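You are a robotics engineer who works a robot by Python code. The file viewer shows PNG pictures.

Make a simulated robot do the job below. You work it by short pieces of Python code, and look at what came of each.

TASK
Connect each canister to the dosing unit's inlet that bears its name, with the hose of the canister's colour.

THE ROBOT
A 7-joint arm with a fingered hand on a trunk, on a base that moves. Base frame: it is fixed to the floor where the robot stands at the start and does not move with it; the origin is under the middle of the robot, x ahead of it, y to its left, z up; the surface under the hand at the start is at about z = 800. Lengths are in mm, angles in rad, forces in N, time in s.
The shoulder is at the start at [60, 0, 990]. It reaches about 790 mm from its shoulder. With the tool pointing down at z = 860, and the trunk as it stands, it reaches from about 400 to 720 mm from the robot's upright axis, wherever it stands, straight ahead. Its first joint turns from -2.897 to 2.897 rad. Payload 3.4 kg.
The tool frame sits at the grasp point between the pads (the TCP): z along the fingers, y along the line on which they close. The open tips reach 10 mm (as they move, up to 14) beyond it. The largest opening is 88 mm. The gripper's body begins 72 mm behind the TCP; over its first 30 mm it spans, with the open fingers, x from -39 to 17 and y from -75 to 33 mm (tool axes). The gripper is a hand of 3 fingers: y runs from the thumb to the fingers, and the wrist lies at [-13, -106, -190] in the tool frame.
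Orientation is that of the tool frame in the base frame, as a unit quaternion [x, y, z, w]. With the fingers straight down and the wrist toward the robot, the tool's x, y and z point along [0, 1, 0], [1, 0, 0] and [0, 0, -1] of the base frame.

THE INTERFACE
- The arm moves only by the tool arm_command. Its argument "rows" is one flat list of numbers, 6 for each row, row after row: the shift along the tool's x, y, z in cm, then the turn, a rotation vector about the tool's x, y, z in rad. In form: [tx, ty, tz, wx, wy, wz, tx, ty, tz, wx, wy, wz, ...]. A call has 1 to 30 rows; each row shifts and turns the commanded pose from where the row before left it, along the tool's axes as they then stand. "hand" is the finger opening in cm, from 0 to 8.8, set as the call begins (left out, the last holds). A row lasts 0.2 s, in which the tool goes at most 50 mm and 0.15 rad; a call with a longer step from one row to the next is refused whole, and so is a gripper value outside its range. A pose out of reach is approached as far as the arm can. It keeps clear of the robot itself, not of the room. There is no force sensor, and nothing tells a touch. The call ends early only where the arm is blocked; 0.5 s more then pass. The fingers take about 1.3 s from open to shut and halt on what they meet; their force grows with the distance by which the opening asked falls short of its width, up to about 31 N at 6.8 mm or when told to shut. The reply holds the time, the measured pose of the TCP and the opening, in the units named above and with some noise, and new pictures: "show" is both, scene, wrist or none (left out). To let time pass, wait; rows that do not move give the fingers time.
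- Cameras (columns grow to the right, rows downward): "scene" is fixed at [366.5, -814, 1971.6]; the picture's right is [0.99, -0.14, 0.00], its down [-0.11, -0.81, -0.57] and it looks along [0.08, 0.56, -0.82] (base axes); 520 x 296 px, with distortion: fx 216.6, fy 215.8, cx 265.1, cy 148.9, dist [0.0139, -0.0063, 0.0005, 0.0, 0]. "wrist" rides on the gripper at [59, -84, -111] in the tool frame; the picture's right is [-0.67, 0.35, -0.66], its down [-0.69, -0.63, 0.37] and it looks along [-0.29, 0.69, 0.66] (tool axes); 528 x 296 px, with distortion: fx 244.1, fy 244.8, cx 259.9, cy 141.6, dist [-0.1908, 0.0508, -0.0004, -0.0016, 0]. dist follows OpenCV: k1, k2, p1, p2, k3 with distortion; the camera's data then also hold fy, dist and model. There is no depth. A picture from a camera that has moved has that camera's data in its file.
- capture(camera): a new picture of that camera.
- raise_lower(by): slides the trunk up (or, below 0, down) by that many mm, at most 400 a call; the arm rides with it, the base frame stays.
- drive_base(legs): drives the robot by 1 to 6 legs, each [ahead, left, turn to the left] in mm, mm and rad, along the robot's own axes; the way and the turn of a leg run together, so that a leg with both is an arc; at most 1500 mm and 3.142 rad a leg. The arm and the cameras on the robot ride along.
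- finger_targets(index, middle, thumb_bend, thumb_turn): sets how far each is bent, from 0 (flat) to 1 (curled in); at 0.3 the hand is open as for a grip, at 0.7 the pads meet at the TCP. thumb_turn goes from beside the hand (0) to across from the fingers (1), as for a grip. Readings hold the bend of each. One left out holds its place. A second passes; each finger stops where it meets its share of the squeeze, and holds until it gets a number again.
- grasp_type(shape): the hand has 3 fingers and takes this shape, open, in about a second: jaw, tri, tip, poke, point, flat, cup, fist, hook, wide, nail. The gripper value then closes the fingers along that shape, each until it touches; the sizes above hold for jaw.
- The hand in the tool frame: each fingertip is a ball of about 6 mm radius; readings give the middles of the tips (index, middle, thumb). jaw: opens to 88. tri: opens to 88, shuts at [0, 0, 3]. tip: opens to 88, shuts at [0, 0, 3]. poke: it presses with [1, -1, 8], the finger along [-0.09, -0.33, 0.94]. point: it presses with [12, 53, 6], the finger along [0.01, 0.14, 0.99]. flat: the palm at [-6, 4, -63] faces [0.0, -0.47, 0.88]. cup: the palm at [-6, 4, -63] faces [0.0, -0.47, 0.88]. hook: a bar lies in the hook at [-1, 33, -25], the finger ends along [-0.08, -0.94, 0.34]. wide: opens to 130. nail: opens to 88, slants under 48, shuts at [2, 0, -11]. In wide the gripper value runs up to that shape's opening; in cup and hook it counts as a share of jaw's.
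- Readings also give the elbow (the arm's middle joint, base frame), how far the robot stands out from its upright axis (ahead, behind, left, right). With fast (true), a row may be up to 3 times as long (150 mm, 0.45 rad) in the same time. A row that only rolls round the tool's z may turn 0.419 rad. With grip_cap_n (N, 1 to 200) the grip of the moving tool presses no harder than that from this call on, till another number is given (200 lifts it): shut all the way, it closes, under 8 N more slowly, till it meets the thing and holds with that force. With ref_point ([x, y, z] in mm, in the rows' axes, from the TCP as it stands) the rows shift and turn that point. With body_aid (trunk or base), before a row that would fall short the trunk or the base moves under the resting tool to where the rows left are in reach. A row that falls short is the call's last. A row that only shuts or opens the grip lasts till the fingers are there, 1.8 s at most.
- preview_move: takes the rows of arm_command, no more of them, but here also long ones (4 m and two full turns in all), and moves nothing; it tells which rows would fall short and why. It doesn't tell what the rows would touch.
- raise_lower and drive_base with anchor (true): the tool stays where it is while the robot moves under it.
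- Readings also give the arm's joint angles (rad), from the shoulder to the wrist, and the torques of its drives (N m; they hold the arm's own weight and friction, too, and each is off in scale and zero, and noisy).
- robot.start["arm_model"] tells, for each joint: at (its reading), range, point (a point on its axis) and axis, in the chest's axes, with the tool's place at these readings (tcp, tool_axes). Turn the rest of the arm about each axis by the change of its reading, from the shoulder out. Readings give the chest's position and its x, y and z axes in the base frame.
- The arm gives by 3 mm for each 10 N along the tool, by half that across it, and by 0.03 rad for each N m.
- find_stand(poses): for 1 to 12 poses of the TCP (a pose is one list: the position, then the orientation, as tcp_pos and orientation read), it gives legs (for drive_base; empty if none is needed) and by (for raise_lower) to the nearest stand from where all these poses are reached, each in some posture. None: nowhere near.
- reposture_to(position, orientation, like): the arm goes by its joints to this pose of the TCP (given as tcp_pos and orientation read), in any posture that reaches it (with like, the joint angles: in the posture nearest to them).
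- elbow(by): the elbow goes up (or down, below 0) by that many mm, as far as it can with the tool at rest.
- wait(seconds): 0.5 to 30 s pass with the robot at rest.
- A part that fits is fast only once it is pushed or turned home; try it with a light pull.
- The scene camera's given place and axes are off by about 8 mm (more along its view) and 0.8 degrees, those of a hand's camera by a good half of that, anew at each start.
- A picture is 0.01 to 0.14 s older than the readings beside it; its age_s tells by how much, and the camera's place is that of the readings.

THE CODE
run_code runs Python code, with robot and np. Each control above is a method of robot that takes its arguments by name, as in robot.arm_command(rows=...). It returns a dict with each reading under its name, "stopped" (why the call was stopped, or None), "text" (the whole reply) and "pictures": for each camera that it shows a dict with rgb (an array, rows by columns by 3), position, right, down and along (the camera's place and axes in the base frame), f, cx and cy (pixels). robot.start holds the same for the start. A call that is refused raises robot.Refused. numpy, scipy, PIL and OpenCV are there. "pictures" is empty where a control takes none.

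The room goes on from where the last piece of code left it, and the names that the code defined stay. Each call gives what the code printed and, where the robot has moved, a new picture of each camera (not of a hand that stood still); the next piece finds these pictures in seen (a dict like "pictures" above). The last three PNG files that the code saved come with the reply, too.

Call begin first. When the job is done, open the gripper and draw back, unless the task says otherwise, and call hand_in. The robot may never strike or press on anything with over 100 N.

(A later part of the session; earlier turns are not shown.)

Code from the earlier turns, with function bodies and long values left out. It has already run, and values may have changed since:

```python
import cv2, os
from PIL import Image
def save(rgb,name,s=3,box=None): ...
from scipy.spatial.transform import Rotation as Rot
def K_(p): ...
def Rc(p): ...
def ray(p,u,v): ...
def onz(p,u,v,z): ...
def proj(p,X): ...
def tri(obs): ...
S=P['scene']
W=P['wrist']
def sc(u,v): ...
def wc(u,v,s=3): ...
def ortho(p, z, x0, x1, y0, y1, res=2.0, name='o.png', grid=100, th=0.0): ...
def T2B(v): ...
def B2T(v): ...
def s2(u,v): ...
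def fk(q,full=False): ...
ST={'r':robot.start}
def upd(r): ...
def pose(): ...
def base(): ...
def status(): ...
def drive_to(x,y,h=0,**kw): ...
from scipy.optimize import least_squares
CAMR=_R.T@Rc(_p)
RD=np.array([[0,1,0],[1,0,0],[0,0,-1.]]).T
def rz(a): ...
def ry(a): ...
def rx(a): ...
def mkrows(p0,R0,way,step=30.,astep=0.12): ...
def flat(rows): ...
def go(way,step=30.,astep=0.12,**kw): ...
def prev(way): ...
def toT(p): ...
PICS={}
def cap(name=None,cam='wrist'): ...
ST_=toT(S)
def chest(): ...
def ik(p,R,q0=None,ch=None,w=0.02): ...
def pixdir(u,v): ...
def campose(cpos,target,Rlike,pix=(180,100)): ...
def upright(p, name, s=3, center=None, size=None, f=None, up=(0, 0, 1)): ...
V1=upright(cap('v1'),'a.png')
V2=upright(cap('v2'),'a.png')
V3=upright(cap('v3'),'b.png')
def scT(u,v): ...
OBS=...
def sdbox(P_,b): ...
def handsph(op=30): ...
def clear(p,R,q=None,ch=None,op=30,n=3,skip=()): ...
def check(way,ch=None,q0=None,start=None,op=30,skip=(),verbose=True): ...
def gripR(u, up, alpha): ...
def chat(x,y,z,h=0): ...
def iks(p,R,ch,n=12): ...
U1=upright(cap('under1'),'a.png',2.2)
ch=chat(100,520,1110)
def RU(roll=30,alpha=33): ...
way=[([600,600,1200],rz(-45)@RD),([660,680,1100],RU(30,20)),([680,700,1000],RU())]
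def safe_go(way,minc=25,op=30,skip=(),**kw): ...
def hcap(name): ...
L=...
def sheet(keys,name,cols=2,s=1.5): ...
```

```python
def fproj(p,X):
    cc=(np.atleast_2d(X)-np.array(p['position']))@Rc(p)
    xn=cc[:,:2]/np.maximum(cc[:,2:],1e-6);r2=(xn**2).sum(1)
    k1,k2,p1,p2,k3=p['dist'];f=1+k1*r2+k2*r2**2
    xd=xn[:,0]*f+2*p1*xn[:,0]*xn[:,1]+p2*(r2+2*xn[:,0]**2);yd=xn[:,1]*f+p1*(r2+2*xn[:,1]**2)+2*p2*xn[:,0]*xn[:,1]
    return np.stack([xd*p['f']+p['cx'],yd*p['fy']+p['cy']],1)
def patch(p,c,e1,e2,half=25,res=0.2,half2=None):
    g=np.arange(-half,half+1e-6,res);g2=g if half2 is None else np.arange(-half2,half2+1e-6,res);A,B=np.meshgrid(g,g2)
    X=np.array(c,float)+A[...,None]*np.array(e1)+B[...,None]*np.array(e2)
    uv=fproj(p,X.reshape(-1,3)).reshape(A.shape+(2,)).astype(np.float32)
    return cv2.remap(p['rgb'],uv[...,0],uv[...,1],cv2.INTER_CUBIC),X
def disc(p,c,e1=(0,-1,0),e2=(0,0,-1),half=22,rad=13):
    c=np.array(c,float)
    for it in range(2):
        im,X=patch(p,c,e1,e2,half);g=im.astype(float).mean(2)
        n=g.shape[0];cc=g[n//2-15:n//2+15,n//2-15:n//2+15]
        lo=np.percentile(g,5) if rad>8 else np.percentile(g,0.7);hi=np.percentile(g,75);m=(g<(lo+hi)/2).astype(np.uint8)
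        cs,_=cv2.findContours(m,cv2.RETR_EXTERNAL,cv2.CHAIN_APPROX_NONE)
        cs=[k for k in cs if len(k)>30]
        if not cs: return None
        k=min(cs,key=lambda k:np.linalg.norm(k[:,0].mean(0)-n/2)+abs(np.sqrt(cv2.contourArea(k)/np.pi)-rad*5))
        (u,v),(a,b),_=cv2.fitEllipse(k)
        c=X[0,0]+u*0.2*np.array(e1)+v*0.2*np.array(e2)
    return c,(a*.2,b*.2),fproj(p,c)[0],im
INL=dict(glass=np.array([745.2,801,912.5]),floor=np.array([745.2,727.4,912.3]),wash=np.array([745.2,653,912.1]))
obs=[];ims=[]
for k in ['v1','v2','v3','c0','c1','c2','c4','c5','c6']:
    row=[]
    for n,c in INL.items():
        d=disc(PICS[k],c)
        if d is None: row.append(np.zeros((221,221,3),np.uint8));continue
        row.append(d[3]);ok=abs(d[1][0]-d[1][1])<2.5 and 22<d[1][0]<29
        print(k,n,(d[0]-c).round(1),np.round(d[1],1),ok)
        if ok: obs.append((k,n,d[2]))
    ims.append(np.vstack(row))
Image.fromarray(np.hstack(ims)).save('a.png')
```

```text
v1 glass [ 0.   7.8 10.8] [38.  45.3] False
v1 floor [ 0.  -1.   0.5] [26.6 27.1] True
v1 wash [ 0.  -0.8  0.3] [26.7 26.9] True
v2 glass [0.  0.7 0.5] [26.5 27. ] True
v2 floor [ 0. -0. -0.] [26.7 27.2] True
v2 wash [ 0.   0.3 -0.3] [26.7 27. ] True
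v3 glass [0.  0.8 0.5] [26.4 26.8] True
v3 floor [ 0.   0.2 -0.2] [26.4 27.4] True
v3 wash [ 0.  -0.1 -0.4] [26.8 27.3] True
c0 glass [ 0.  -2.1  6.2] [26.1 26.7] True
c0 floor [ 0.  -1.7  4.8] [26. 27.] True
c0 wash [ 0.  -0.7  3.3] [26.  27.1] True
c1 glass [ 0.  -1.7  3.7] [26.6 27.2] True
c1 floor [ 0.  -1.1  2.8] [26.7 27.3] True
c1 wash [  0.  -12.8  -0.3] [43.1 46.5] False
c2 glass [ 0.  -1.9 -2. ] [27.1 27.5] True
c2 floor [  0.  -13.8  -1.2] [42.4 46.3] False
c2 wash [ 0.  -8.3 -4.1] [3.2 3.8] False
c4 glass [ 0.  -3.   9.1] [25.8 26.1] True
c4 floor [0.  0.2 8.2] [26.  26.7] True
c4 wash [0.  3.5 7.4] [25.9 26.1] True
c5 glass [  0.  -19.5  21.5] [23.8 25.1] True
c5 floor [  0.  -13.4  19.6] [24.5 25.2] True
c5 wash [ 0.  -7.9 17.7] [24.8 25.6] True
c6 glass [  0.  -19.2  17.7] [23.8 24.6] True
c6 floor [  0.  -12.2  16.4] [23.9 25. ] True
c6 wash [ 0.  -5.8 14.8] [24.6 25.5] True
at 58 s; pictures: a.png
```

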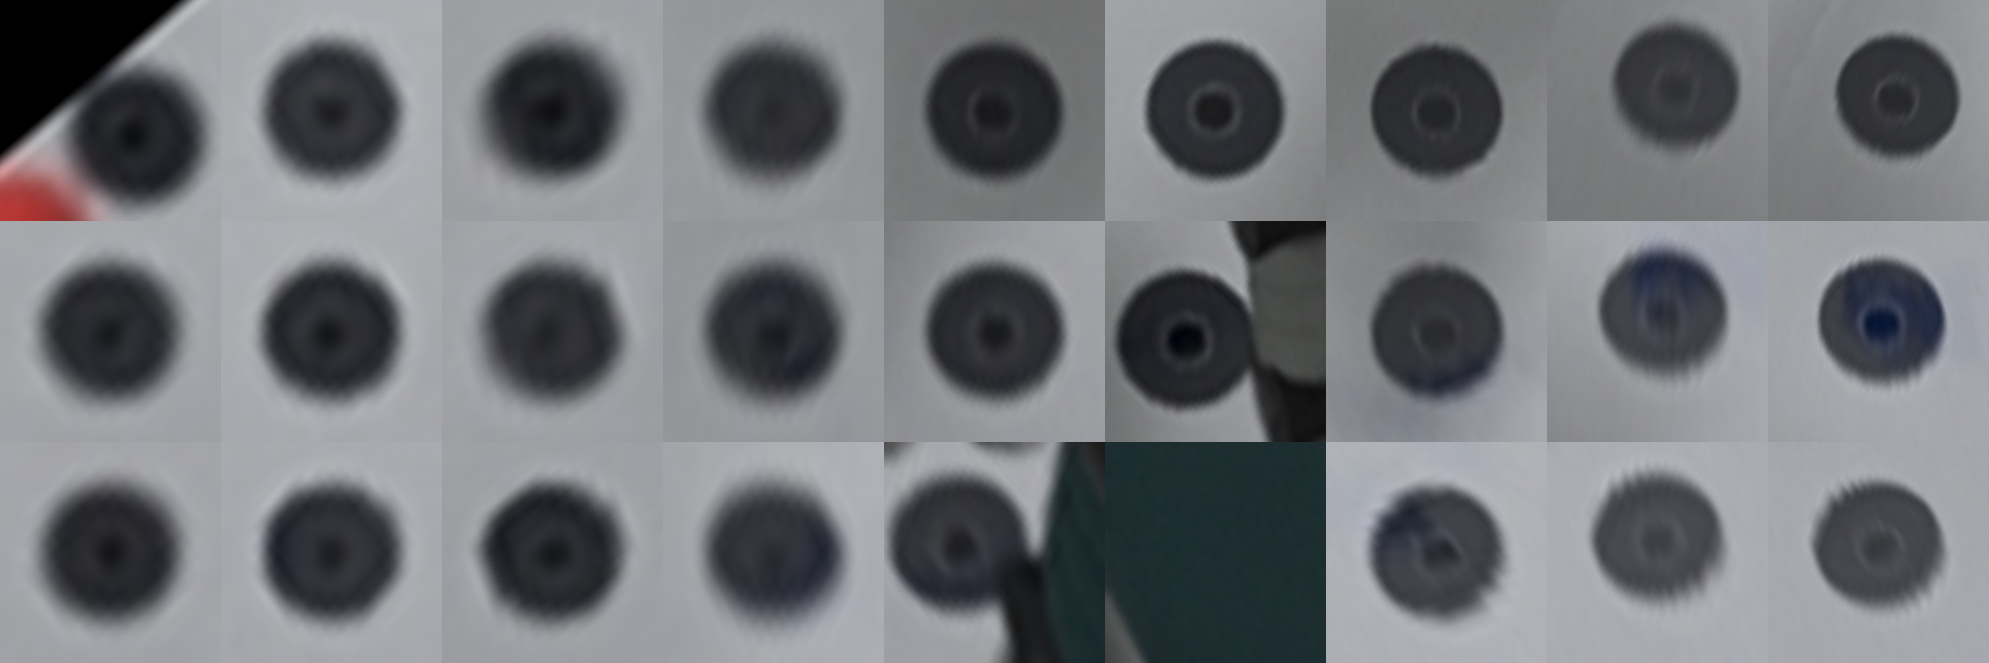

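```python
CAL=np.zeros(6)
def cor(p,cal=None):
    cal=CAL if cal is None else cal
    q=dict(p);R=Rc(p);q['position']=p['position']+R@cal[:3];R=R@Rot.from_rotvec(cal[3:]).as_matrix();q['right'],q['down'],q['along']=R.T;return q
def back(V,p,u,v):
    o,d=ray(V,u,v);return fproj(p,o+d*500)[0]
obs2=list(obs)+[('v1','redh',back(V1,PICS['v1'],156,527)),('v2','redh',back(V2,PICS['v2'],437,859)),
 ('y1','bt1',np.array(wc(463,141))),('y2','bt1',np.array(wc(491,60))),('y3','bt1',np.array(wc(107,161))),
 ('y1','yt1',np.array(wc(421,561))),('y2','yt1',np.array(wc(436,651))),('y1','yt2',np.array(wc(560,688))),('y2','yt2',np.array(wc(644,826)))]
def bundle(obs,init=None,prior=(4,0.008)):
    names=sorted({o[1] for o in obs});X0=[]
    for n in names: X0.append(tri([(PICS[k],*uv) for k,m,uv in obs if m==n])[0])
    def f(x):
        X=dict(zip(names,x[6:].reshape(-1,3)));C={k:cor(PICS[k],x[:6]) for k in {o[0] for o in obs}}
        return np.r_[np.concatenate([(fproj(C[k],X[n])[0]-uv)/0.4 for k,n,uv in obs]),x[:3]/prior[0],x[3:6]/prior[1]]
    s=least_squares(f,np.r_[np.zeros(6),np.ravel(X0)],x_scale=np.r_[1,1,1,.003,.003,.003,np.ones(3*len(names))],loss='soft_l1')
    sd=np.sqrt(np.diag(np.linalg.inv(s.jac.T@s.jac)))
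    return s.x[:6],dict(zip(names,s.x[6:].reshape(-1,3))),s.fun[:-6].reshape(-1,2)*.4,sd
cal,X,res,sd=bundle(obs2)
print(cal,sd[:6]);print(X)
for o,r_ in zip(obs2,res): print(o[0],o[1],r_.round(2))
```

```text
[ 4.488  5.5    1.065 -0.006  0.003 -0.005] [0.827 0.639 1.503 0.002 0.002 0.003]
{'bt1': array([536.113, 374.953, 809.007]), 'floor': array([746.36 , 716.613, 907.106]), 'glass': array([746.898, 791.959, 907.292]), 'redh': array([ 416.122,  692.401, 1023.365]), 'wash': array([745.319, 641.671, 907.718]), 'yt1': array([354.111, 243.511, 805.095]), 'yt2': array([346.895, 165.825, 811.38 ])}
v1 floor [-0.1  -0.22]
v1 wash [-0.04 -0.18]
v2 glass [ 0.12 -0.09]
v2 floor [0.19 0.08]
v2 wash [0.26 0.18]
v3 glass [ 0.39 -0.27]
v3 floor [ 0.58 -0.01]
v3 wash [0.42 0.04]
c0 glass [-0.82  0.04]
c0 floor [-0.55  0.25]
c0 wash [-0.4   0.25]
c1 glass [-1.58  0.57]
c1 floor [-1.33  0.88]
c2 glass [-1.09 -0.32]
c4 glass [ 0.38 -0.61]
c4 floor [ 0.34 -0.49]
c4 wash [ 0.22 -0.37]
c5 glass [-0.03  0.  ]
c5 floor [-0.16  0.12]
c5 wash [-0.12  0.32]
c6 glass [ 0.06 -0.23]
c6 floor [-0.01  0.04]
c6 wash [0.14 0.07]
v1 redh [-0.51 -0.05]
v2 redh [0.29 0.  ]
y1 bt1 [1.28 0.48]
y2 bt1 [ 1.09 -0.36]
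y3 bt1 [-0.37  0.6 ]
y1 yt1 [-0.04  0.01]
y2 yt1 [ 0.03 -0.  ]
y1 yt2 [-0.07  0.04]
y2 yt2 [ 0.05 -0.03]
at 58 s; pictures: none, as the robot has not moved
```

```python
A=[];
for i in range(8):
    p=cap();A.append(np.r_[p['tcp'][0],Rot.from_matrix(p['tcp'][1]@RU().T).as_rotvec()*1000,p['position'],p['tcp'][1].T@(p['position']-p['tcp'][0]),Rot.from_matrix((p['tcp'][1].T@Rc(p))@CAMR.T).as_rotvec()*1000])
A=np.array(A);print(A.round(1));print(A.std(0))
print(ST['r']['text'])
def drawpts(p,pts,name,box,s=8,rad=None,cals=None):
    im=np.array(Image.fromarray(p['rgb']).crop(box).resize(((box[2]-box[0])*s,(box[3]-box[1])*s),Image.BICUBIC))
    for c,col in cals:
        q=cor(p,c)
        for X in pts:
            uv=(fproj(q,X)[0]+.5-box[:2])*s;d=((X-q['position'])@Rc(q))[2]
            cv2.circle(im,tuple(uv.round().astype(int)),int(6*244/d*s),col,1)
    if name: Image.fromarray(im).save(name)
    return im
p0,R0=p['tcp'];ft=[p0+R0@np.array(f) for f in ST['r']['fingertips']]
i1=drawpts(p,ft,None,(190,100,310,230),7,cals=[(np.zeros(6),(255,0,0)),(cal,(0,255,0))])
p=PICS['y1'];p0,R0=p['tcp'];ft=[p0+R0@np.array(f) for f in [[5.9,49.1,2.1],[-9.6,49.6,2.7],[0.3,-50.3,0.9]]]
i2=drawpts(p,ft,None,(180,98,310,280),5,cals=[(np.zeros(6),(255,0,0)),(cal,(0,255,0))])
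Image.fromarray(np.hstack([i1,i2])).save('a.png')
```

```text
[[ 691.2  726.5  924.3    5.1   -0.6   -4.9  680.8  735.4 1074.5   59.5  -83.4 -110.7   -0.9   -1.5   -2.5]
 [ 691.2  726.5  924.3    5.1   -0.6   -4.9  680.8  735.4 1074.5   59.5  -83.4 -110.7   -0.9   -1.5   -2.5]
 [ 691.2  726.5  924.3    5.1   -0.6   -4.9  680.8  735.4 1074.5   59.5  -83.4 -110.7   -0.9   -1.5   -2.5]
 [ 691.2  726.5  924.3    5.1   -0.6   -4.9  680.8  735.4 1074.5   59.5  -83.4 -110.7   -0.9   -1.5   -2.5]
 [ 691.2  726.5  924.3    5.1   -0.6   -4.9  680.8  735.4 1074.5   59.5  -83.4 -110.7   -0.9   -1.5   -2.5]
 [ 691.2  726.5  924.3    5.1   -0.6   -4.9  680.8  735.4 1074.5   59.5  -83.4 -110.7   -0.9   -1.5   -2.5]
 [ 691.2  726.5  924.3    5.1   -0.6   -4.9  680.8  735.4 1074.5   59.5  -83.4 -110.7   -0.9   -1.5   -2.5]
 [ 691.2  726.5  924.3    5.1   -0.6   -4.9  680.8  735.4 1074.5   59.5  -83.4 -110.7   -0.9   -1.5   -2.5]]
[0. 0. 0. 0. 0. 0. 0. 0. 0. 0. 0. 0. 0. 0. 0.]
clock: 57.1
tcp_pos: [868.6, 501.1, 924.3]
orientation: [0.905, -0.208, 0.308, -0.208]
width: 14.3
shape: jaw
bend: [0.63, 0.63, 0.64, 1.0]
fingertips: [[5.5, 13.0, 3.1], [-8.3, 13.0, 3.0], [0.2, -14.8, 2.3]]
joint angles: [-0.695, 0.824, -0.283, 1.398, -0.297, 0.656, 2.634]
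joint torques: [-0.29, -9.5, -1.8, -3.8, -0.34, -0.12, 0.14]
elbow: [489.7, 520.0, 1261.4]
joints allow a turn about the tool's z of: [1.745, -1.571]
trunk travel left (down, up): [-583.0, 7.0]
robot x, y, heading: [237.2, 466.8, -0.295]
stands out: [613.0, 271.0, 287.0, 271.0]
chest position: [234.1, 465.1, 1109.9]
chest axes: [[0.9575, -0.2886, 0.0001], [0.2886, 0.9575, -0.001], [0.0002, 0.001, 1.0]]
at 58 s; pictures: a.png
```

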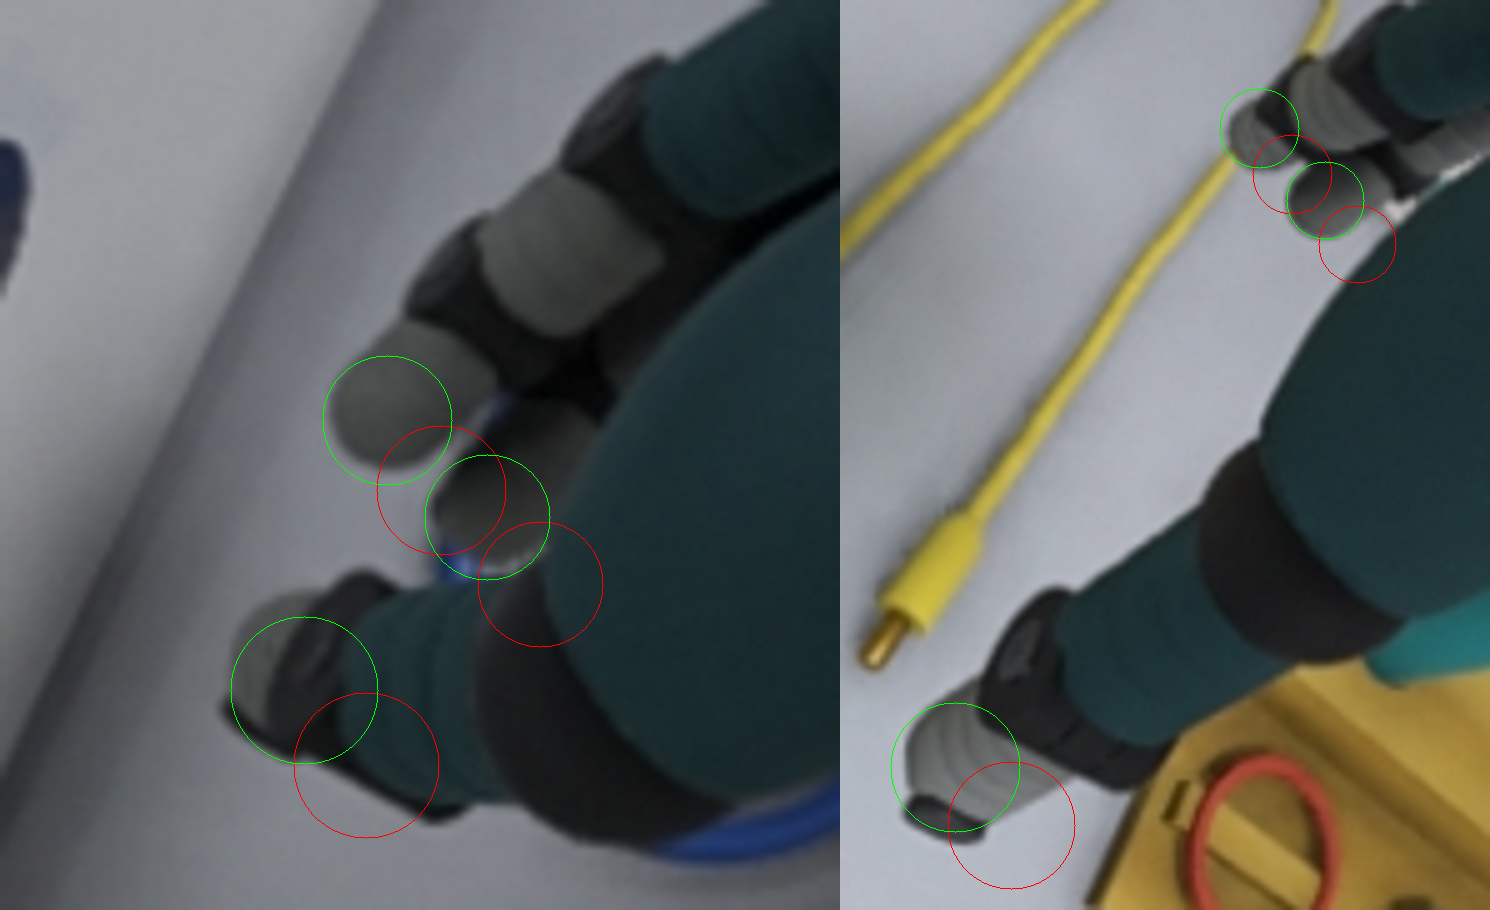

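```python
A=[];
for i in range(10):
    r=upd(robot.arm_command(rows=[0]*6,show='wrist')) if i%2 else upd(robot.wait(seconds=0.5))
    p=cap();q=np.array(r['joint angles']);cp,cR=chest();a,b=fk(q)
    A.append(np.r_[p['tcp'][0],Rot.from_matrix(p['tcp'][1]@RU().T).as_rotvec()*1000,p['tcp'][1].T@(p['position']-p['tcp'][0]),Rot.from_matrix((p['tcp'][1].T@Rc(p))@CAMR.T).as_rotvec()*1000,cp+cR@a,disc(p,[745.2,715,928.7])[2]])
A=np.array(A);print(A.round(1));print(A.std(0))
print(robot.capture(camera='wrist')['text'])
```

```text
[[ 691.   726.4  924.1    5.1   -0.6   -4.9   59.7  -83.7 -110.8   -0.9   -1.4   -2.5  692.4  725.1  925.1  183.3  137.7]
 [ 691.1  726.3  924.1    5.1   -0.6   -4.9   59.7  -83.8 -110.7   -0.9   -1.5   -2.5  692.4  725.1  925.1  183.3  137.7]
 [ 691.   726.4  924.1    5.1   -0.6   -4.9   59.7  -83.7 -110.8   -0.9   -1.4   -2.5  692.4  725.1  925.1  183.3  137.7]
 [ 691.1  726.3  924.1    5.1   -0.6   -4.9   59.7  -83.8 -110.7   -0.9   -1.4   -2.6  692.4  725.1  925.1  183.3  137.7]
 [ 691.   726.4  924.1    5.1   -0.6   -4.9   59.7  -83.7 -110.8   -0.9   -1.4   -2.6  692.4  725.1  925.1  183.3  137.7]
 [ 691.   726.4  924.1    5.1   -0.6   -4.9   59.7  -83.7 -110.8   -0.9   -1.4   -2.5  692.4  725.1  925.1  183.3  137.7]
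 [ 691.   726.4  924.1    5.1   -0.6   -4.9   59.7  -83.7 -110.8   -0.9   -1.4   -2.6  692.4  725.1  925.1  183.3  137.7]
 [ 691.   726.4  924.1    5.1   -0.6   -4.9   59.7  -83.7 -110.8   -0.9   -1.4   -2.6  692.4  725.1  925.1  183.3  137.7]
 [ 691.1  726.3  924.1    5.1   -0.6   -4.9   59.7  -83.7 -110.8   -1.    -1.4   -2.6  692.4  725.1  925.1  183.3  137.7]
 [ 691.   726.4  924.1    5.1   -0.6   -4.9   59.7  -83.7 -110.8   -0.9   -1.5   -2.5  692.4  725.1  925.1  183.3  137.7]]
[0.013 0.044 0.    0.    0.    0.    0.02  0.033 0.01  0.037 0.024 0.034 0.    0.    0.    0.004 0.022]
taken
at 62 s; pictures: scene, wrist
```

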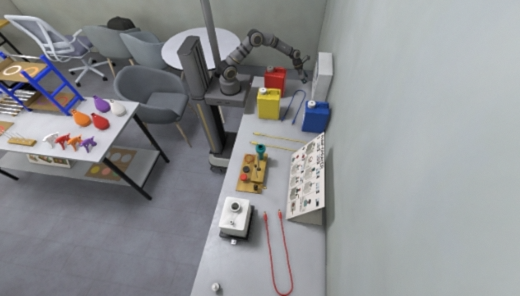

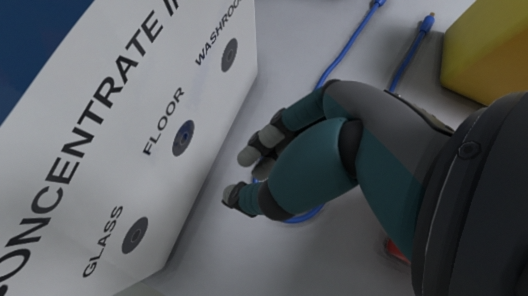

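```python
ks=[k for k in PICS if k[0] in 'cvyh']
CAMR=Rot.from_matrix([PICS[k]['tcp'][1].T@Rc(PICS[k]) for k in ks]).mean().as_matrix()
CAMP=np.median([PICS[k]['tcp'][1].T@(PICS[k]['position']-PICS[k]['tcp'][0]) for k in ks],0);print(CAMP,CAMR.T)
def toolcam():
    p=dict(W);p['position']=CAMP.copy();p['right'],p['down'],p['along']=CAMR.T;return p
FT=[([5.5,13,3.1],(245.4,157.8)),([-8.3,13,3],(259.9,171.6)),([5.9,49.1,2.1],(264.3,123.9)),([-9.6,49.6,2.7],(276.7,137.3))]
def bundle(obs,prior=(4,0.008)):
    names=sorted({o[1] for o in obs});X0=[]
    for n in names: X0.append(tri([(PICS[k],*uv) for k,m,uv in obs if m==n])[0])
    kk=sorted({o[0] for o in obs});nk=len(kk)
    def f(x):
        X=dict(zip(names,x[6+6*nk:].reshape(-1,3)));D=x[6:6+6*nk].reshape(-1,6);C={k:cor(PICS[k],x[:6]+D[i]) for i,k in enumerate(kk)}
        tc=cor(toolcam(),x[:6])
        return np.r_[np.concatenate([(fproj(C[k],X[n])[0]-uv)/(0.2 if n in INL else .6) for k,n,uv in obs]),np.concatenate([(fproj(tc,np.array(a))[0]-b)/.8 for a,b in FT]),x[:3]/prior[0],x[3:6]/prior[1],(D/[.7,.7,.7,.0015,.0015,.0015]).ravel()]
    sc_=np.r_[np.tile([1,1,1,.003,.003,.003],nk+1),np.ones(3*len(names))]
    s=least_squares(f,np.r_[np.zeros(6+6*nk),np.ravel(X0)],x_scale=sc_)
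    sd=np.sqrt(np.diag(np.linalg.inv(s.jac.T@s.jac)))
    return s.x[:6],dict(zip(names,s.x[6+6*nk:].reshape(-1,3))),s.fun,sd,dict(zip(kk,s.x[6:6+6*nk].reshape(-1,6)))
cal,X,res,sd,D=bundle(obs2);print(cal*[1,1,1,1e3,1e3,1e3],sd[:6]*[1,1,1,1e3,1e3,1e3]);print(X);print(res[2*len(obs2):2*len(obs2)+8]*.8)
for k in D: print(k,(D[k]*[1,1,1,1e3,1e3,1e3]).round(1))
CAL=cal
for n in INL: INL[n]=X[n]
for k in('red','redtop','yel','yeltop','blue','bluetop','unit'):
    OBS[k]=(np.array(OBS[k][0])+[0,-8,0],np.array(OBS[k][1])+[0,-8,0])
safe_go([([660,700,1050],RU()),([560,560,1220],RD)]);status()
R=gripR([-1,.07,0],[0,0,1],33);p=np.array([388,242,812])
for ch in [chat(0,250,1110),chat(0,100,1110),chat(60,0,1110),chat(0,400,1110)]:
    print(ch[0],iks(p,R,ch)[:2])
```

```text
[  58.831  -83.455 -110.683] [[-0.67   0.349 -0.655]
 [-0.685 -0.63   0.366]
 [-0.285  0.694  0.661]]
[ 3.909  6.408  0.888 -4.412  3.212 -1.551] [0.511 0.542 1.271 2.728 2.328 3.674]
{'bt1': array([535.608, 375.628, 809.29 ]), 'floor': array([746.053, 716.979, 908.45 ]), 'glass': array([746.927, 791.872, 908.364]), 'redh': array([ 415.338,  692.19 , 1024.792]), 'wash': array([745.05 , 642.289, 908.752]), 'yt1': array([354.977, 243.377, 802.141]), 'yt2': array([347.158, 165.404, 809.562])}
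[-0.419 -0.031 -0.44   0.072  0.125 -0.037  0.89   0.895]
c0 [-0.3  0.3 -0.3 -0.4 -1.  -0.8]
c1 [-0.6  0.3 -0.3 -0.4 -1.1 -0.2]
c2 [-0.1 -0.7 -0.3  0.8 -0.2  0.1]
c4 [ 0.6 -0.8  0.3  0.5  0.6  0.8]
c5 [-0.   0.1  0.4  0.   0.1 -0.3]
c6 [ 0.1 -0.3  0.1  0.4  0.2  0.2]
v1 [-0.2 -0.  -0.1  0.2 -0.6 -0.2]
v2 [ 0.2  0.1  0.1 -0.2  0.6 -0. ]
v3 [ 0.3 -0.1  0.1  0.2  0.9  0.4]
y1 [ 0.2  0.2  0.2 -0.5  0.6  0.1]
y2 [ 0.3 -0.3  0.   0.4  0.4  0.2]
y3 [-0.3  0.5 -0.2 -0.3 -0.4 -0.5]
t 66.3 tcpT [ 556.3  562.6 1221.9] x [-0.006  1.     0.   ] y [1.    0.006 0.   ] z [ 0.  0. -1.] w 14.3 
 q [-0.574, -0.175, -0.384, 1.716, -0.199, 0.955, 0.223] base [ 95.358 514.852  -0.008] chestz 1109.9 elbow [ 146.  495. 1371.]
[   0.  250. 1110.] [(0.77, array([ 0.65,  1.17,  0.51,  1.46,  0.07,  1.23, -1.62]), [(-12, 'kittop', 'fore'), (18, 'table', 'fi'), (59, 'kit', 'w2')]), (0.71, array([ 0.88,  1.35,  0.86,  1.46, -0.33,  1.27, -1.37]), [(-12, 'kittop', 'fore'), (18, 'table', 'fi'), (59, 'kit', 'w2')])]
[   0.  100. 1110.] [(0.9, array([ 0.38,  1.16,  0.57,  1.54,  0.2 ,  1.  , -1.44]), [(-12, 'kittop', 'fore'), (18, 'table', 'fi'), (59, 'kit', 'w2')]), (0.81, array([ 0.5 ,  1.25,  0.74,  1.54, -0.02,  0.99, -1.3 ]), [(-12, 'kittop', 'fore'), (18, 'table', 'fi'), (59, 'kit', 'w2')])]
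[  60.    0. 1110.] [(0.82, array([-0.33,  0.96, -0.  ,  1.75,  1.03,  1.  , -1.81]), [(-12, 'kittop', 'fore'), (18, 'table', 'fi'), (59, 'kit', 'w2')]), (0.82, array([-0.51,  0.97, -0.2 ,  1.75, -1.95, -1.11,  1.27]), [(-12, 'kittop', 'fore'), (18, 'table', 'fi'), (59, 'kit', 'w2')])]
[   0.  400. 1110.] [(0.43, array([ 0.77,  1.33,  0.39,  1.03, -0.02,  1.58, -1.81]), [(-12, 'kittop', 'fore'), (18, 'table', 'fi'), (59, 'kit', 'w2')]), (0.38, array([ 0.98,  1.47,  0.82,  1.03, -0.43,  1.62, -1.61]), [(-12, 'kittop', 'fore'), (18, 'table', 'fi'), (59, 'kit', 'w2')])]
at 66 s; pictures: scene, wrist
```

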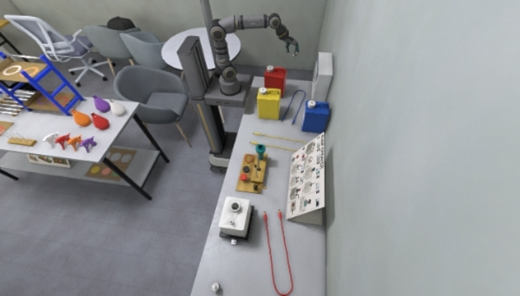

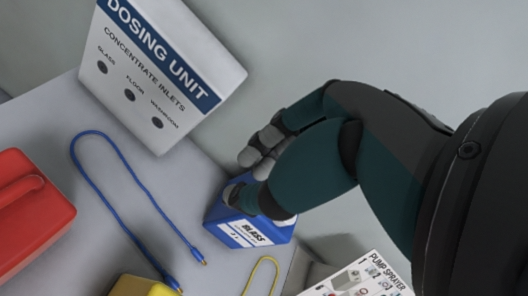

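```python
def cap(name=None,cam='wrist'):
    r=robot.capture(camera=cam);p=toT(r['pictures'][cam])
    if cam=='wrist':
        R=Rc(p)@CAMR.T;p['tcp']=(p['position']-R@CAMP,R);p['tips']=np.array(ST['r']['fingertips']);p['w']=ST['r']['width']
    if name: PICS[name]=p
    return cor(p) if cam=='wrist' else p
def C(k): return cor(PICS[k])
def hcap(name=None):
    upd(robot.wait(seconds=0.5));return cap(name)
RDn=ry(25)@RD   # camera looks more steeply down
safe_go([([560,380,1130],ry(15)@RD)]);hcap('m1')
safe_go([([540,250,1020],ry(15)@RD)]);hcap('m2')
safe_go([([480,150,1150],ry(15)@RD)]);hcap('m3');status()
sheet(['m1','m2','m3'],'a.png',2,1.8)
Image.fromarray(np.hstack([ortho(C(k),807,300,760,100,560,0.7,None,50) for k in('m1','m2','m3')])).save('b.png')
```

```text
t 73.1 tcpT [ 480.7  152.5 1152.2] x [ 0.     1.    -0.004] y [ 0.965 -0.001 -0.263] z [-0.263 -0.004 -0.965] w 14.3 
 q [0.49, 0.574, -0.737, 1.061, 0.714, 1.461, -1.133] base [ 95.358 514.852  -0.008] chestz 1107.9 elbow [ 285.  412. 1312.]
at 73 s; pictures: scene, wrist, a.png, b.png
```

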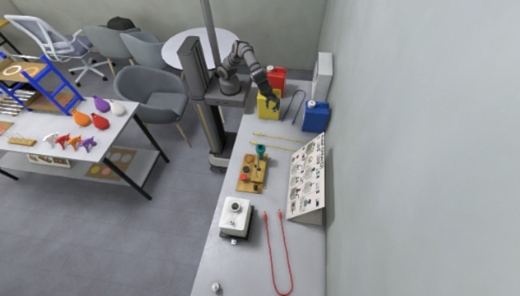

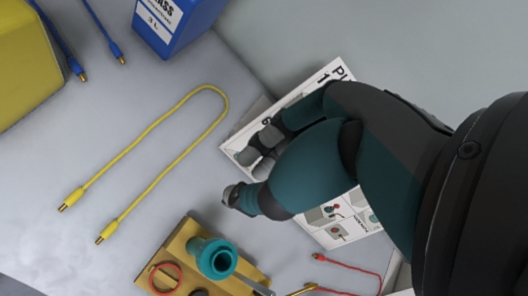

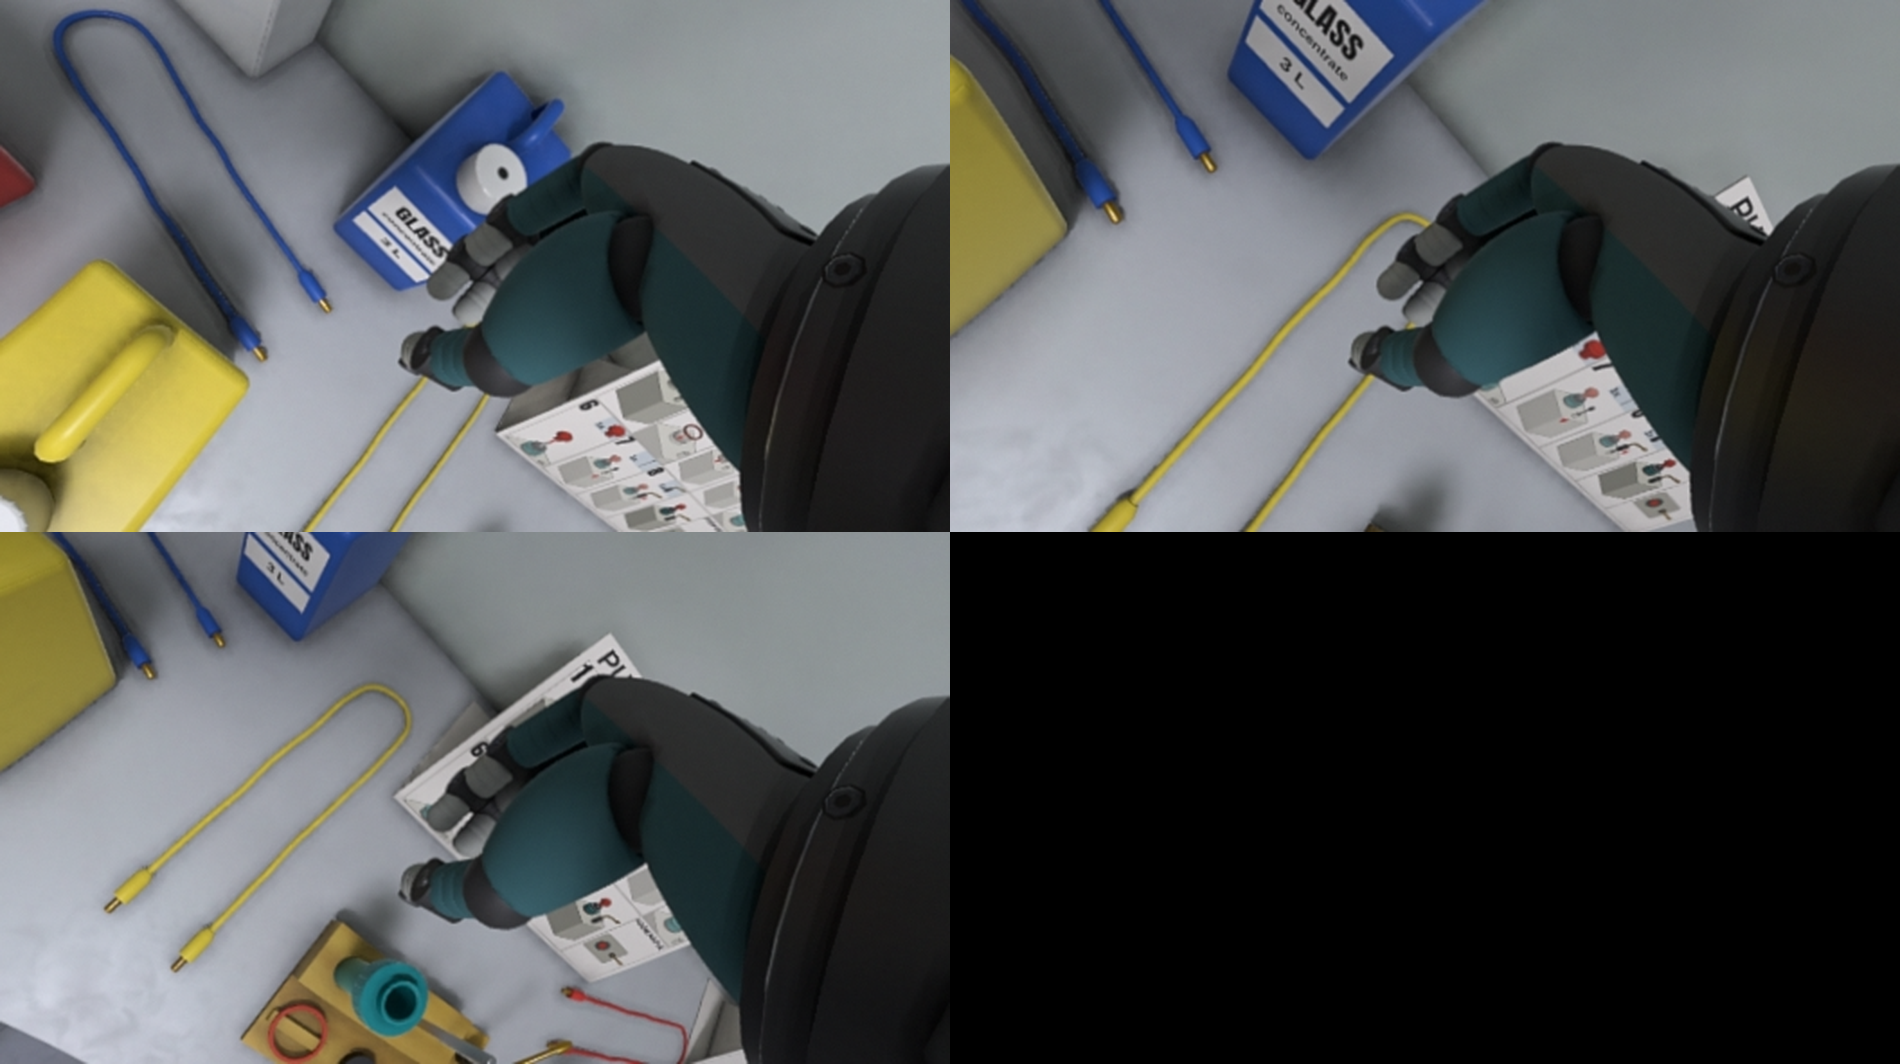

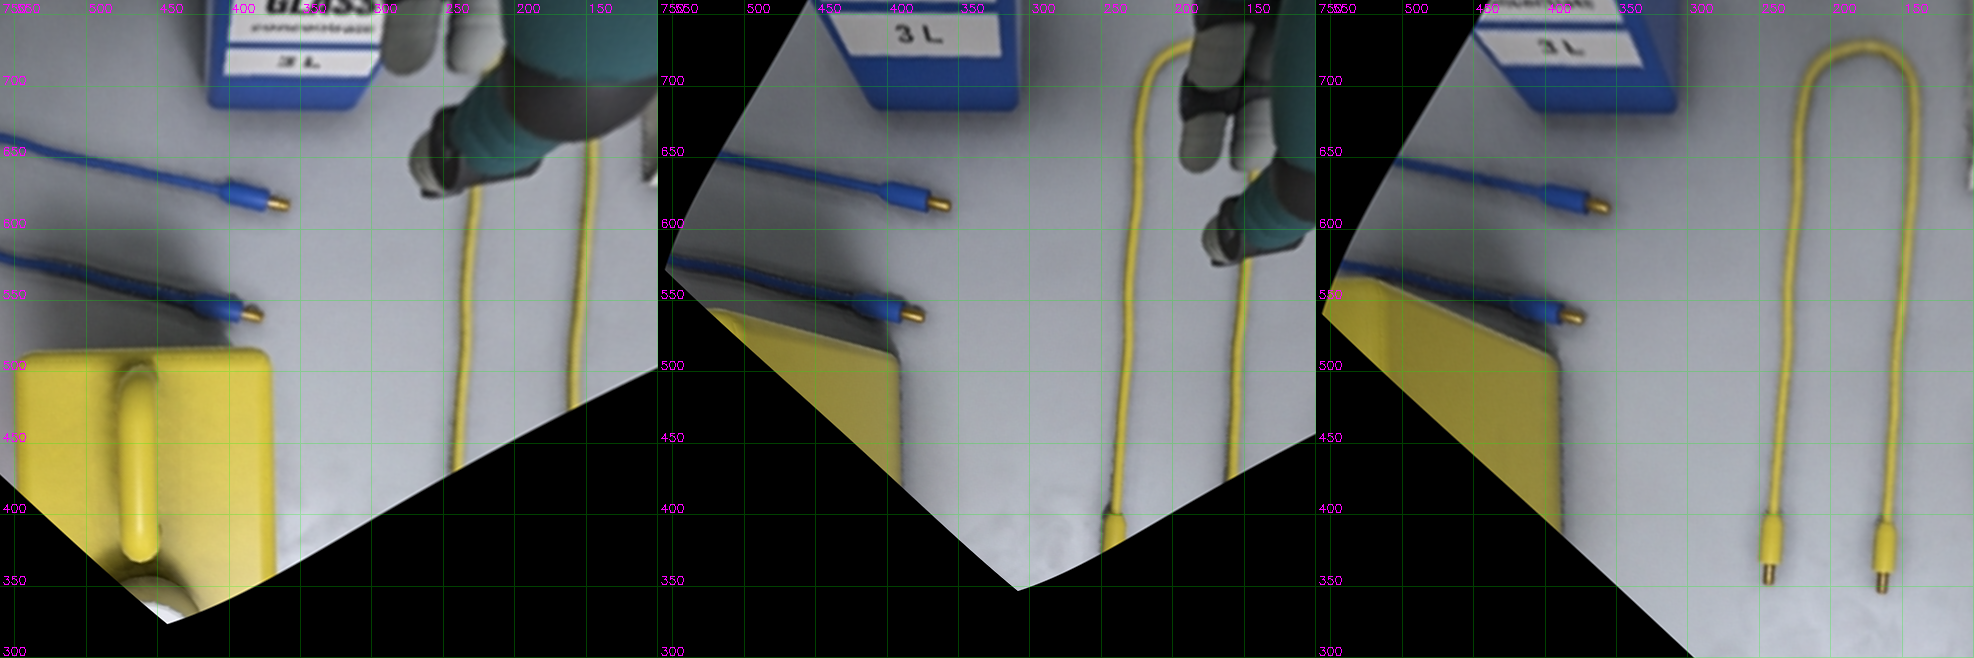

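```python
def sh(u,v,i,s=1.8): return (((u-(i%2)*int(528*s))+.5)/s-.5,((v-(i//2)*int(296*s))+.5)/s-.5)
print('teal top',tri([(C('m3'),*sh(399,1002,2)),(C('y1'),*wc(1077,630)),(ST_,*sc(453,582))]))
print('rod top',tri([(cor(toT(W)),*wc(740,110)),(C('m3'),*sh(493,1062,2))]))
print('card corner',tri([(C('m3'),*sh(395,797,2)),(C('m1'),*sh(497,432,0))]))
print('card top',tri([(C('m3'),*sh(610,634,2)),(C('y1'),*wc(1173,113)),(C('y2'),*wc(1345,62))]))
print('blue hole',tri([(C('m1'),*sh(503,173,0)),(C('v1'),*back(V1,PICS['v1'],744,287))]))
print('yel hole',tri([(C('h1'),120.0,53.0),(C('v1'),*back(V1,PICS['v1'],668,536))]))
print('btip2',tri([(C('m1'),*sh(328,309,0)),(C('m2'),*sh(1212,168,1)),(C('m3'),*sh(222,644,2)),(C('y1'),*wc(566,118)),(C('v3'),*back(V3,PICS['v3'],935,931))]))
print('nozzle',tri([(cor(toT(W)),*wc(680,412)),(C('y1'),*wc(1047,832))]),tri([(C('m3'),*sh(567,1046,2)),(C('y1'),*wc(1190,762))]))
```

```text
teal top (array([443.075,  32.151, 960.685]), [[1.0, -0.7], [-0.6, -1.2], [-0.5, 0.0]])
rod top (array([441.377, -48.843, 993.027]), [[0.2, 0.0], [-0.3, 0.0]])
card corner (array([636.067,  98.22 , 795.175]), [[0.5, -0.3], [-0.5, 0.3]])
card top (array([ 776.825,  102.125, 1063.856]), [[-0.3, -0.5], [0.3, 0.2], [-0.1, 0.2]])
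blue hole (array([ 717.352,  361.958, 1026.153]), [[0.1, 0.1], [-0.1, -0.1]])
yel hole (array([ 403.515,  444.562, 1021.505]), [[0.0, -0.0], [-0.0, 0.0]])
btip2 (array([617.441, 358.967, 803.907]), [[0.4, 0.5], [-0.3, -0.1], [0.0, -0.6], [0.2, 0.5], [-0.5, -0.3]])
nozzle (array([ 439.429, -165.215,  832.483]), [[1.3, -0.7], [-1.1, 1.0]]) (array([ 502.808, -203.796,  915.819]), [[-0.0, -0.1], [0.1, 0.1]])
at 73 s; pictures: none, as the robot has not moved
```

```python
for k in('kittop','card','card2'): OBS.pop(k,None)
OBS.update(teal=([413,2,800],[473,62,963]),rods=([405,-125,800],[455,-38,998]),nozzle=([420,-212,800],[512,-150,925]),
  card=([634,-325,800],[850,104,850]),card2=([660,-325,850],[850,104,920]),card3=([698,-325,920],[850,104,990]),card4=([735,-325,990],[850,104,1066]),kit=([330,-200,800],[490,72,850]),
  blue=([684,306,800],[835,414,1000]),yel=([372,389,800],[513,498,1000]))
def goto(p,R,n=2,tol=0.5,**kw):
    r=go([(p,R)],**kw)
    for i in range(n):
        a,b=pose()
        if r['stopped'] or (np.linalg.norm(a-p)<tol and np.linalg.norm(Rot.from_matrix(b.T@R).as_rotvec())<0.006): break
        r=go([(p,R)])
    return r
def rel(d,step=30,**kw):
    p,R=pose();return go([(p+np.array(d,float),None)],step=step,**kw)
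def pickR(u,alpha=33,roll=10):
    u=np.array([u[0],u[1],0.]);u/=np.linalg.norm(u);R=gripR(u,[0,0,1],alpha)
    up=np.array([0,0,1.])*np.cos(np.radians(roll))-R[:,1]*np.sin(np.radians(roll));return gripR(u,up,alpha)
def tipsW():
    p,R=pose();return p+np.array(ST['r']['fingertips'])@R.T
safe_go([([450,400,1200],RD)])
drive_to(40,250);status()
for o in(4.0,3.2,2.6):
    upd(robot.arm_command(rows=[0]*12,hand=o));print(o,ST['r']['width'],ST['r']['fingertips'])
u=np.array([-0.998,0.05,0]);R=pickR(u)
way=[([420,260,1150],rz(45)@RD),([386,245,1050],R),([386,243,860],R)];check(way);prev(way)
```

```text
t 77.5 tcpT [ 390.2  139.7 1199.4] x [-0.003  1.     0.005] y [ 1.     0.003 -0.004] z [-0.004  0.005 -1.   ] w 14.3 
 q [0.045, -0.506, -0.365, 2.037, 0.096, 0.995, -0.452] base [ 37.546 249.014  -0.004] chestz 1110.1 elbow [  -2.  241. 1354.]
4.0 38.4 [[5.0, 25.9, 3.0], [-9.5, 25.7, 2.4], [0.2, -27.1, 2.6]]
3.2 30.4 [[5.5, 22.0, 2.6], [-9.2, 22.0, 2.6], [0.2, -19.7, 2.3]]
2.6 24.5 [[5.7, 18.0, 3.0], [-9.6, 19.7, 3.2], [0.2, -17.1, 2.0]]
  -> [ 420.  260. 1150.] ikerr 0.0 q [-0.36 -0.36 -0.52  2.08  0.4   1.02 -1.1 ] worst (175, 'yeltop', 'fi')
  -> [ 386.  245. 1050.] ikerr 0.0 q [-0.14  0.52 -0.6   1.73  0.76  1.9  -2.01] worst (123, 'yel', 'fi')
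  -> [386. 243. 860.] ikerr 0.0 q [-0.04  1.   -0.47  1.67  0.9   1.61 -2.29] worst (2, 'teal', 'fore')
every row is in reach
fingertips at the last pose, as now bent (base frame): [[438.0, 142.0, 864.0], [450.0, 141.0, 856.0], [431.0, 108.0, 856.0]]
at 81 s; pictures: scene, wrist
```

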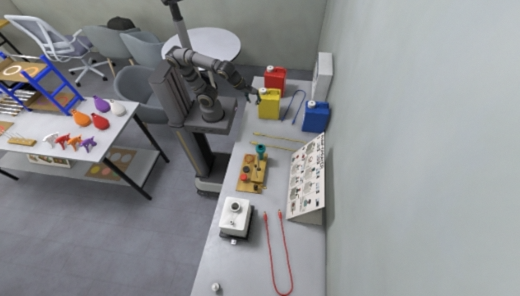

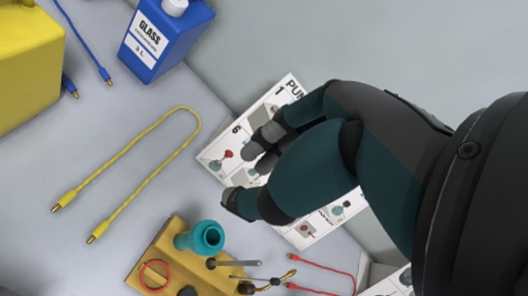

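```python
safe_go([([450,300,1220],RD)])
drive_to(90,515);status()
Ra=gripR([-0.97,0.25,0],[0,0,1],0)
way=[([620,680,1150],rz(35)@RD),([655,750,1050],Ra),([655,765,900],Ra),([655,765,806],Ra)];check(way);prev(way)
Image.fromarray(np.hstack([ortho(C(k),802,500,780,580,860,0.5,None,20) for k in('c0','c1','c4')])).save('b.png')
```

```text
t 84.7 tcpT [ 498.1  560.8 1221.8] x [-0.002  1.     0.002] y [1.    0.002 0.004] z [ 0.004  0.002 -1.   ] w 25.5 
 q [0.04, -0.386, 0.14, 1.913, -0.01, 0.965, 0.108] base [ 90.893 510.198  -0.005] chestz 1110.2 elbow [  83.  519. 1365.]
  -> [ 620.  680. 1150.] ikerr 0.0 q [-0.07  0.22  0.21  1.52  0.22  0.8  -0.45] worst (117, 'unit', 'fi')
  -> [ 655.  750. 1050.] ikerr 0.0 q [-0.04  0.76  0.42  1.09  0.31  1.   -1.15] worst (60, 'unit', 'body2')
  -> [655. 765. 900.] ikerr 0.0 q [-0.05  1.01  0.43  1.18  0.32  0.7  -1.31] worst (26, 'red', 'cam')
  -> [655. 765. 806.] ikerr 0.0 q [-0.06  1.25  0.44  1.08  0.32  0.59 -1.42] worst (3, 'redtop', 'fore')
every row is in reach
fingertips at the last pose, as now bent (base frame): [[849.0, 567.0, 801.0], [861.0, 559.0, 802.0], [834.0, 531.0, 803.0]]
at 85 s; pictures: scene, wrist, b.png
```

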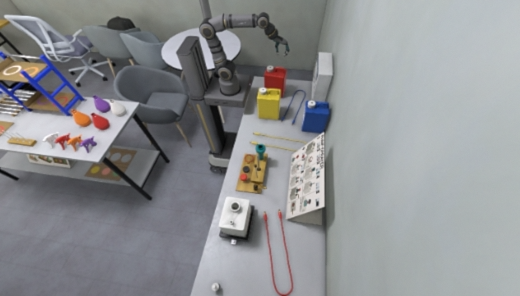

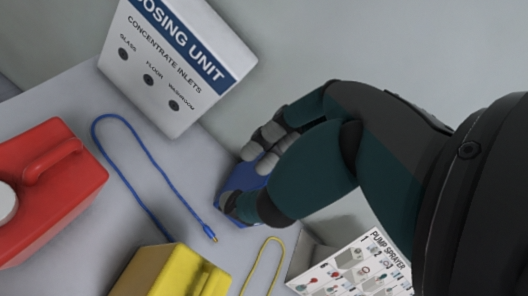

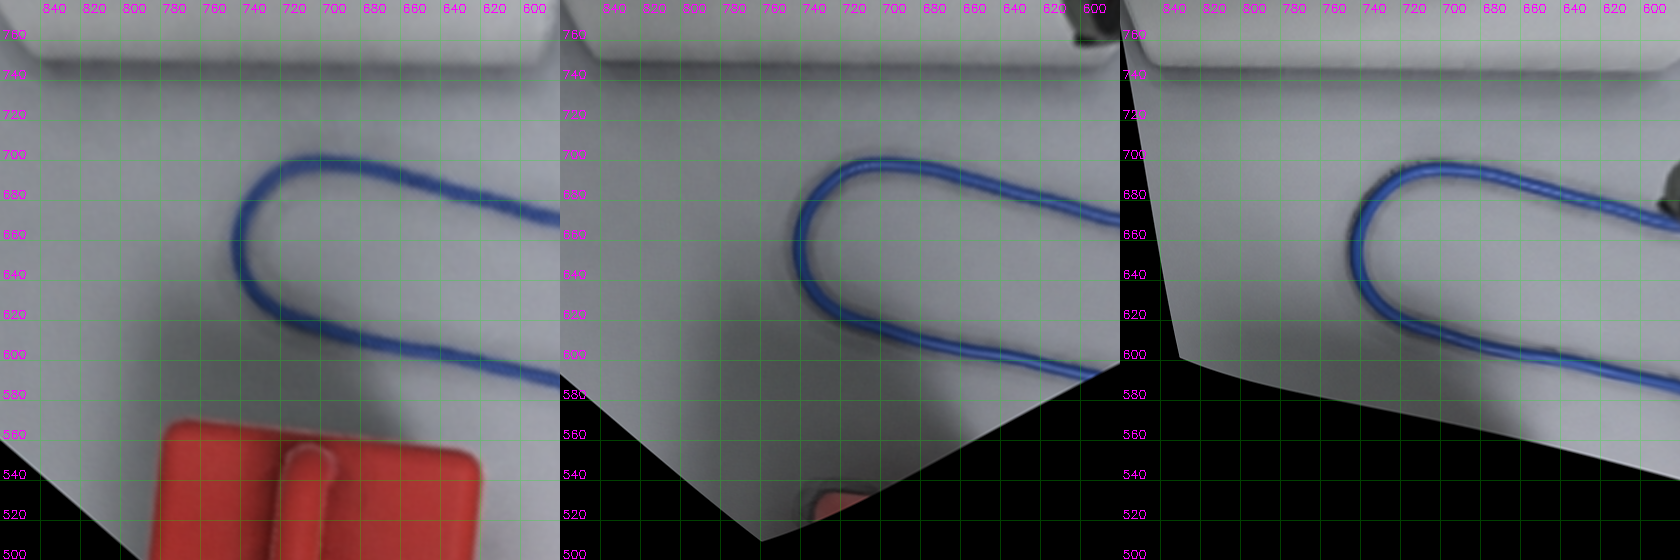

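```python
def lift(p,x,y,z0,z1):
    o=p['position'];P_=np.array([x,y,z0]);return o+(P_-o)*(z1-o[2])/(z0-o[2])
c0=C('c0');print(lift(c0,571,780,802,998),lift(c0,553,618,802,998),lift(c0,558,705,802,1035))
OBS['redtop']=([392,665,1000],[512,715,1042]);OBS['red']=([385,630,800],[528,748,1000])
Ra=gripR([-0.99,0.14,0],[0,0,1],0)
way=[([620,680,1150],rz(35)@RD),([661,735,1050],Ra),([661,741,870],Ra),([661,741,806],Ra)];check(way)
go(way[:-1]);goto([661,741,870],Ra);status()
p=hcap('b1');save(p['rgb'],'a.png');ortho(p,803,600,720,680,800,0.2,'b.png',10);
```

```text
[533.429 731.49  998.   ] [521.781 626.656 998.   ] [ 518.79   678.794 1035.   ]
  -> [ 620.  680. 1150.] ikerr 0.0 q [-0.07  0.22  0.21  1.52  0.22  0.8  -0.45] worst (117, 'unit', 'fi')
  -> [ 661.  735. 1050.] ikerr 0.0 q [-0.02  0.83  0.42  0.97  0.31  1.13 -1.26] worst (55, 'unit', 'body2')
  -> [661. 741. 870.] ikerr 0.0 q [-0.01  1.12  0.43  1.08  0.32  0.79 -1.47] worst (31, 'unit', 'fore')
  -> [661. 741. 806.] ikerr 0.0 q [-0.02  1.29  0.43  0.99  0.32  0.73 -1.54] worst (16, 'table', 'fi')
t 92.5 tcpT [662.9 742.2 868.6] x [-0.991  0.136  0.005] y [ 0.136  0.991 -0.005] z [-0.006 -0.004 -1.   ] w 25.5 
 q [-0.031, 1.131, 0.398, 1.054, 0.346, 0.815, -1.48] base [ 90.921 510.102  -0.005] chestz 1109.3 elbow [ 401.  530. 1192.]
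at 93 s; pictures: scene, wrist, a.png, b.png
```

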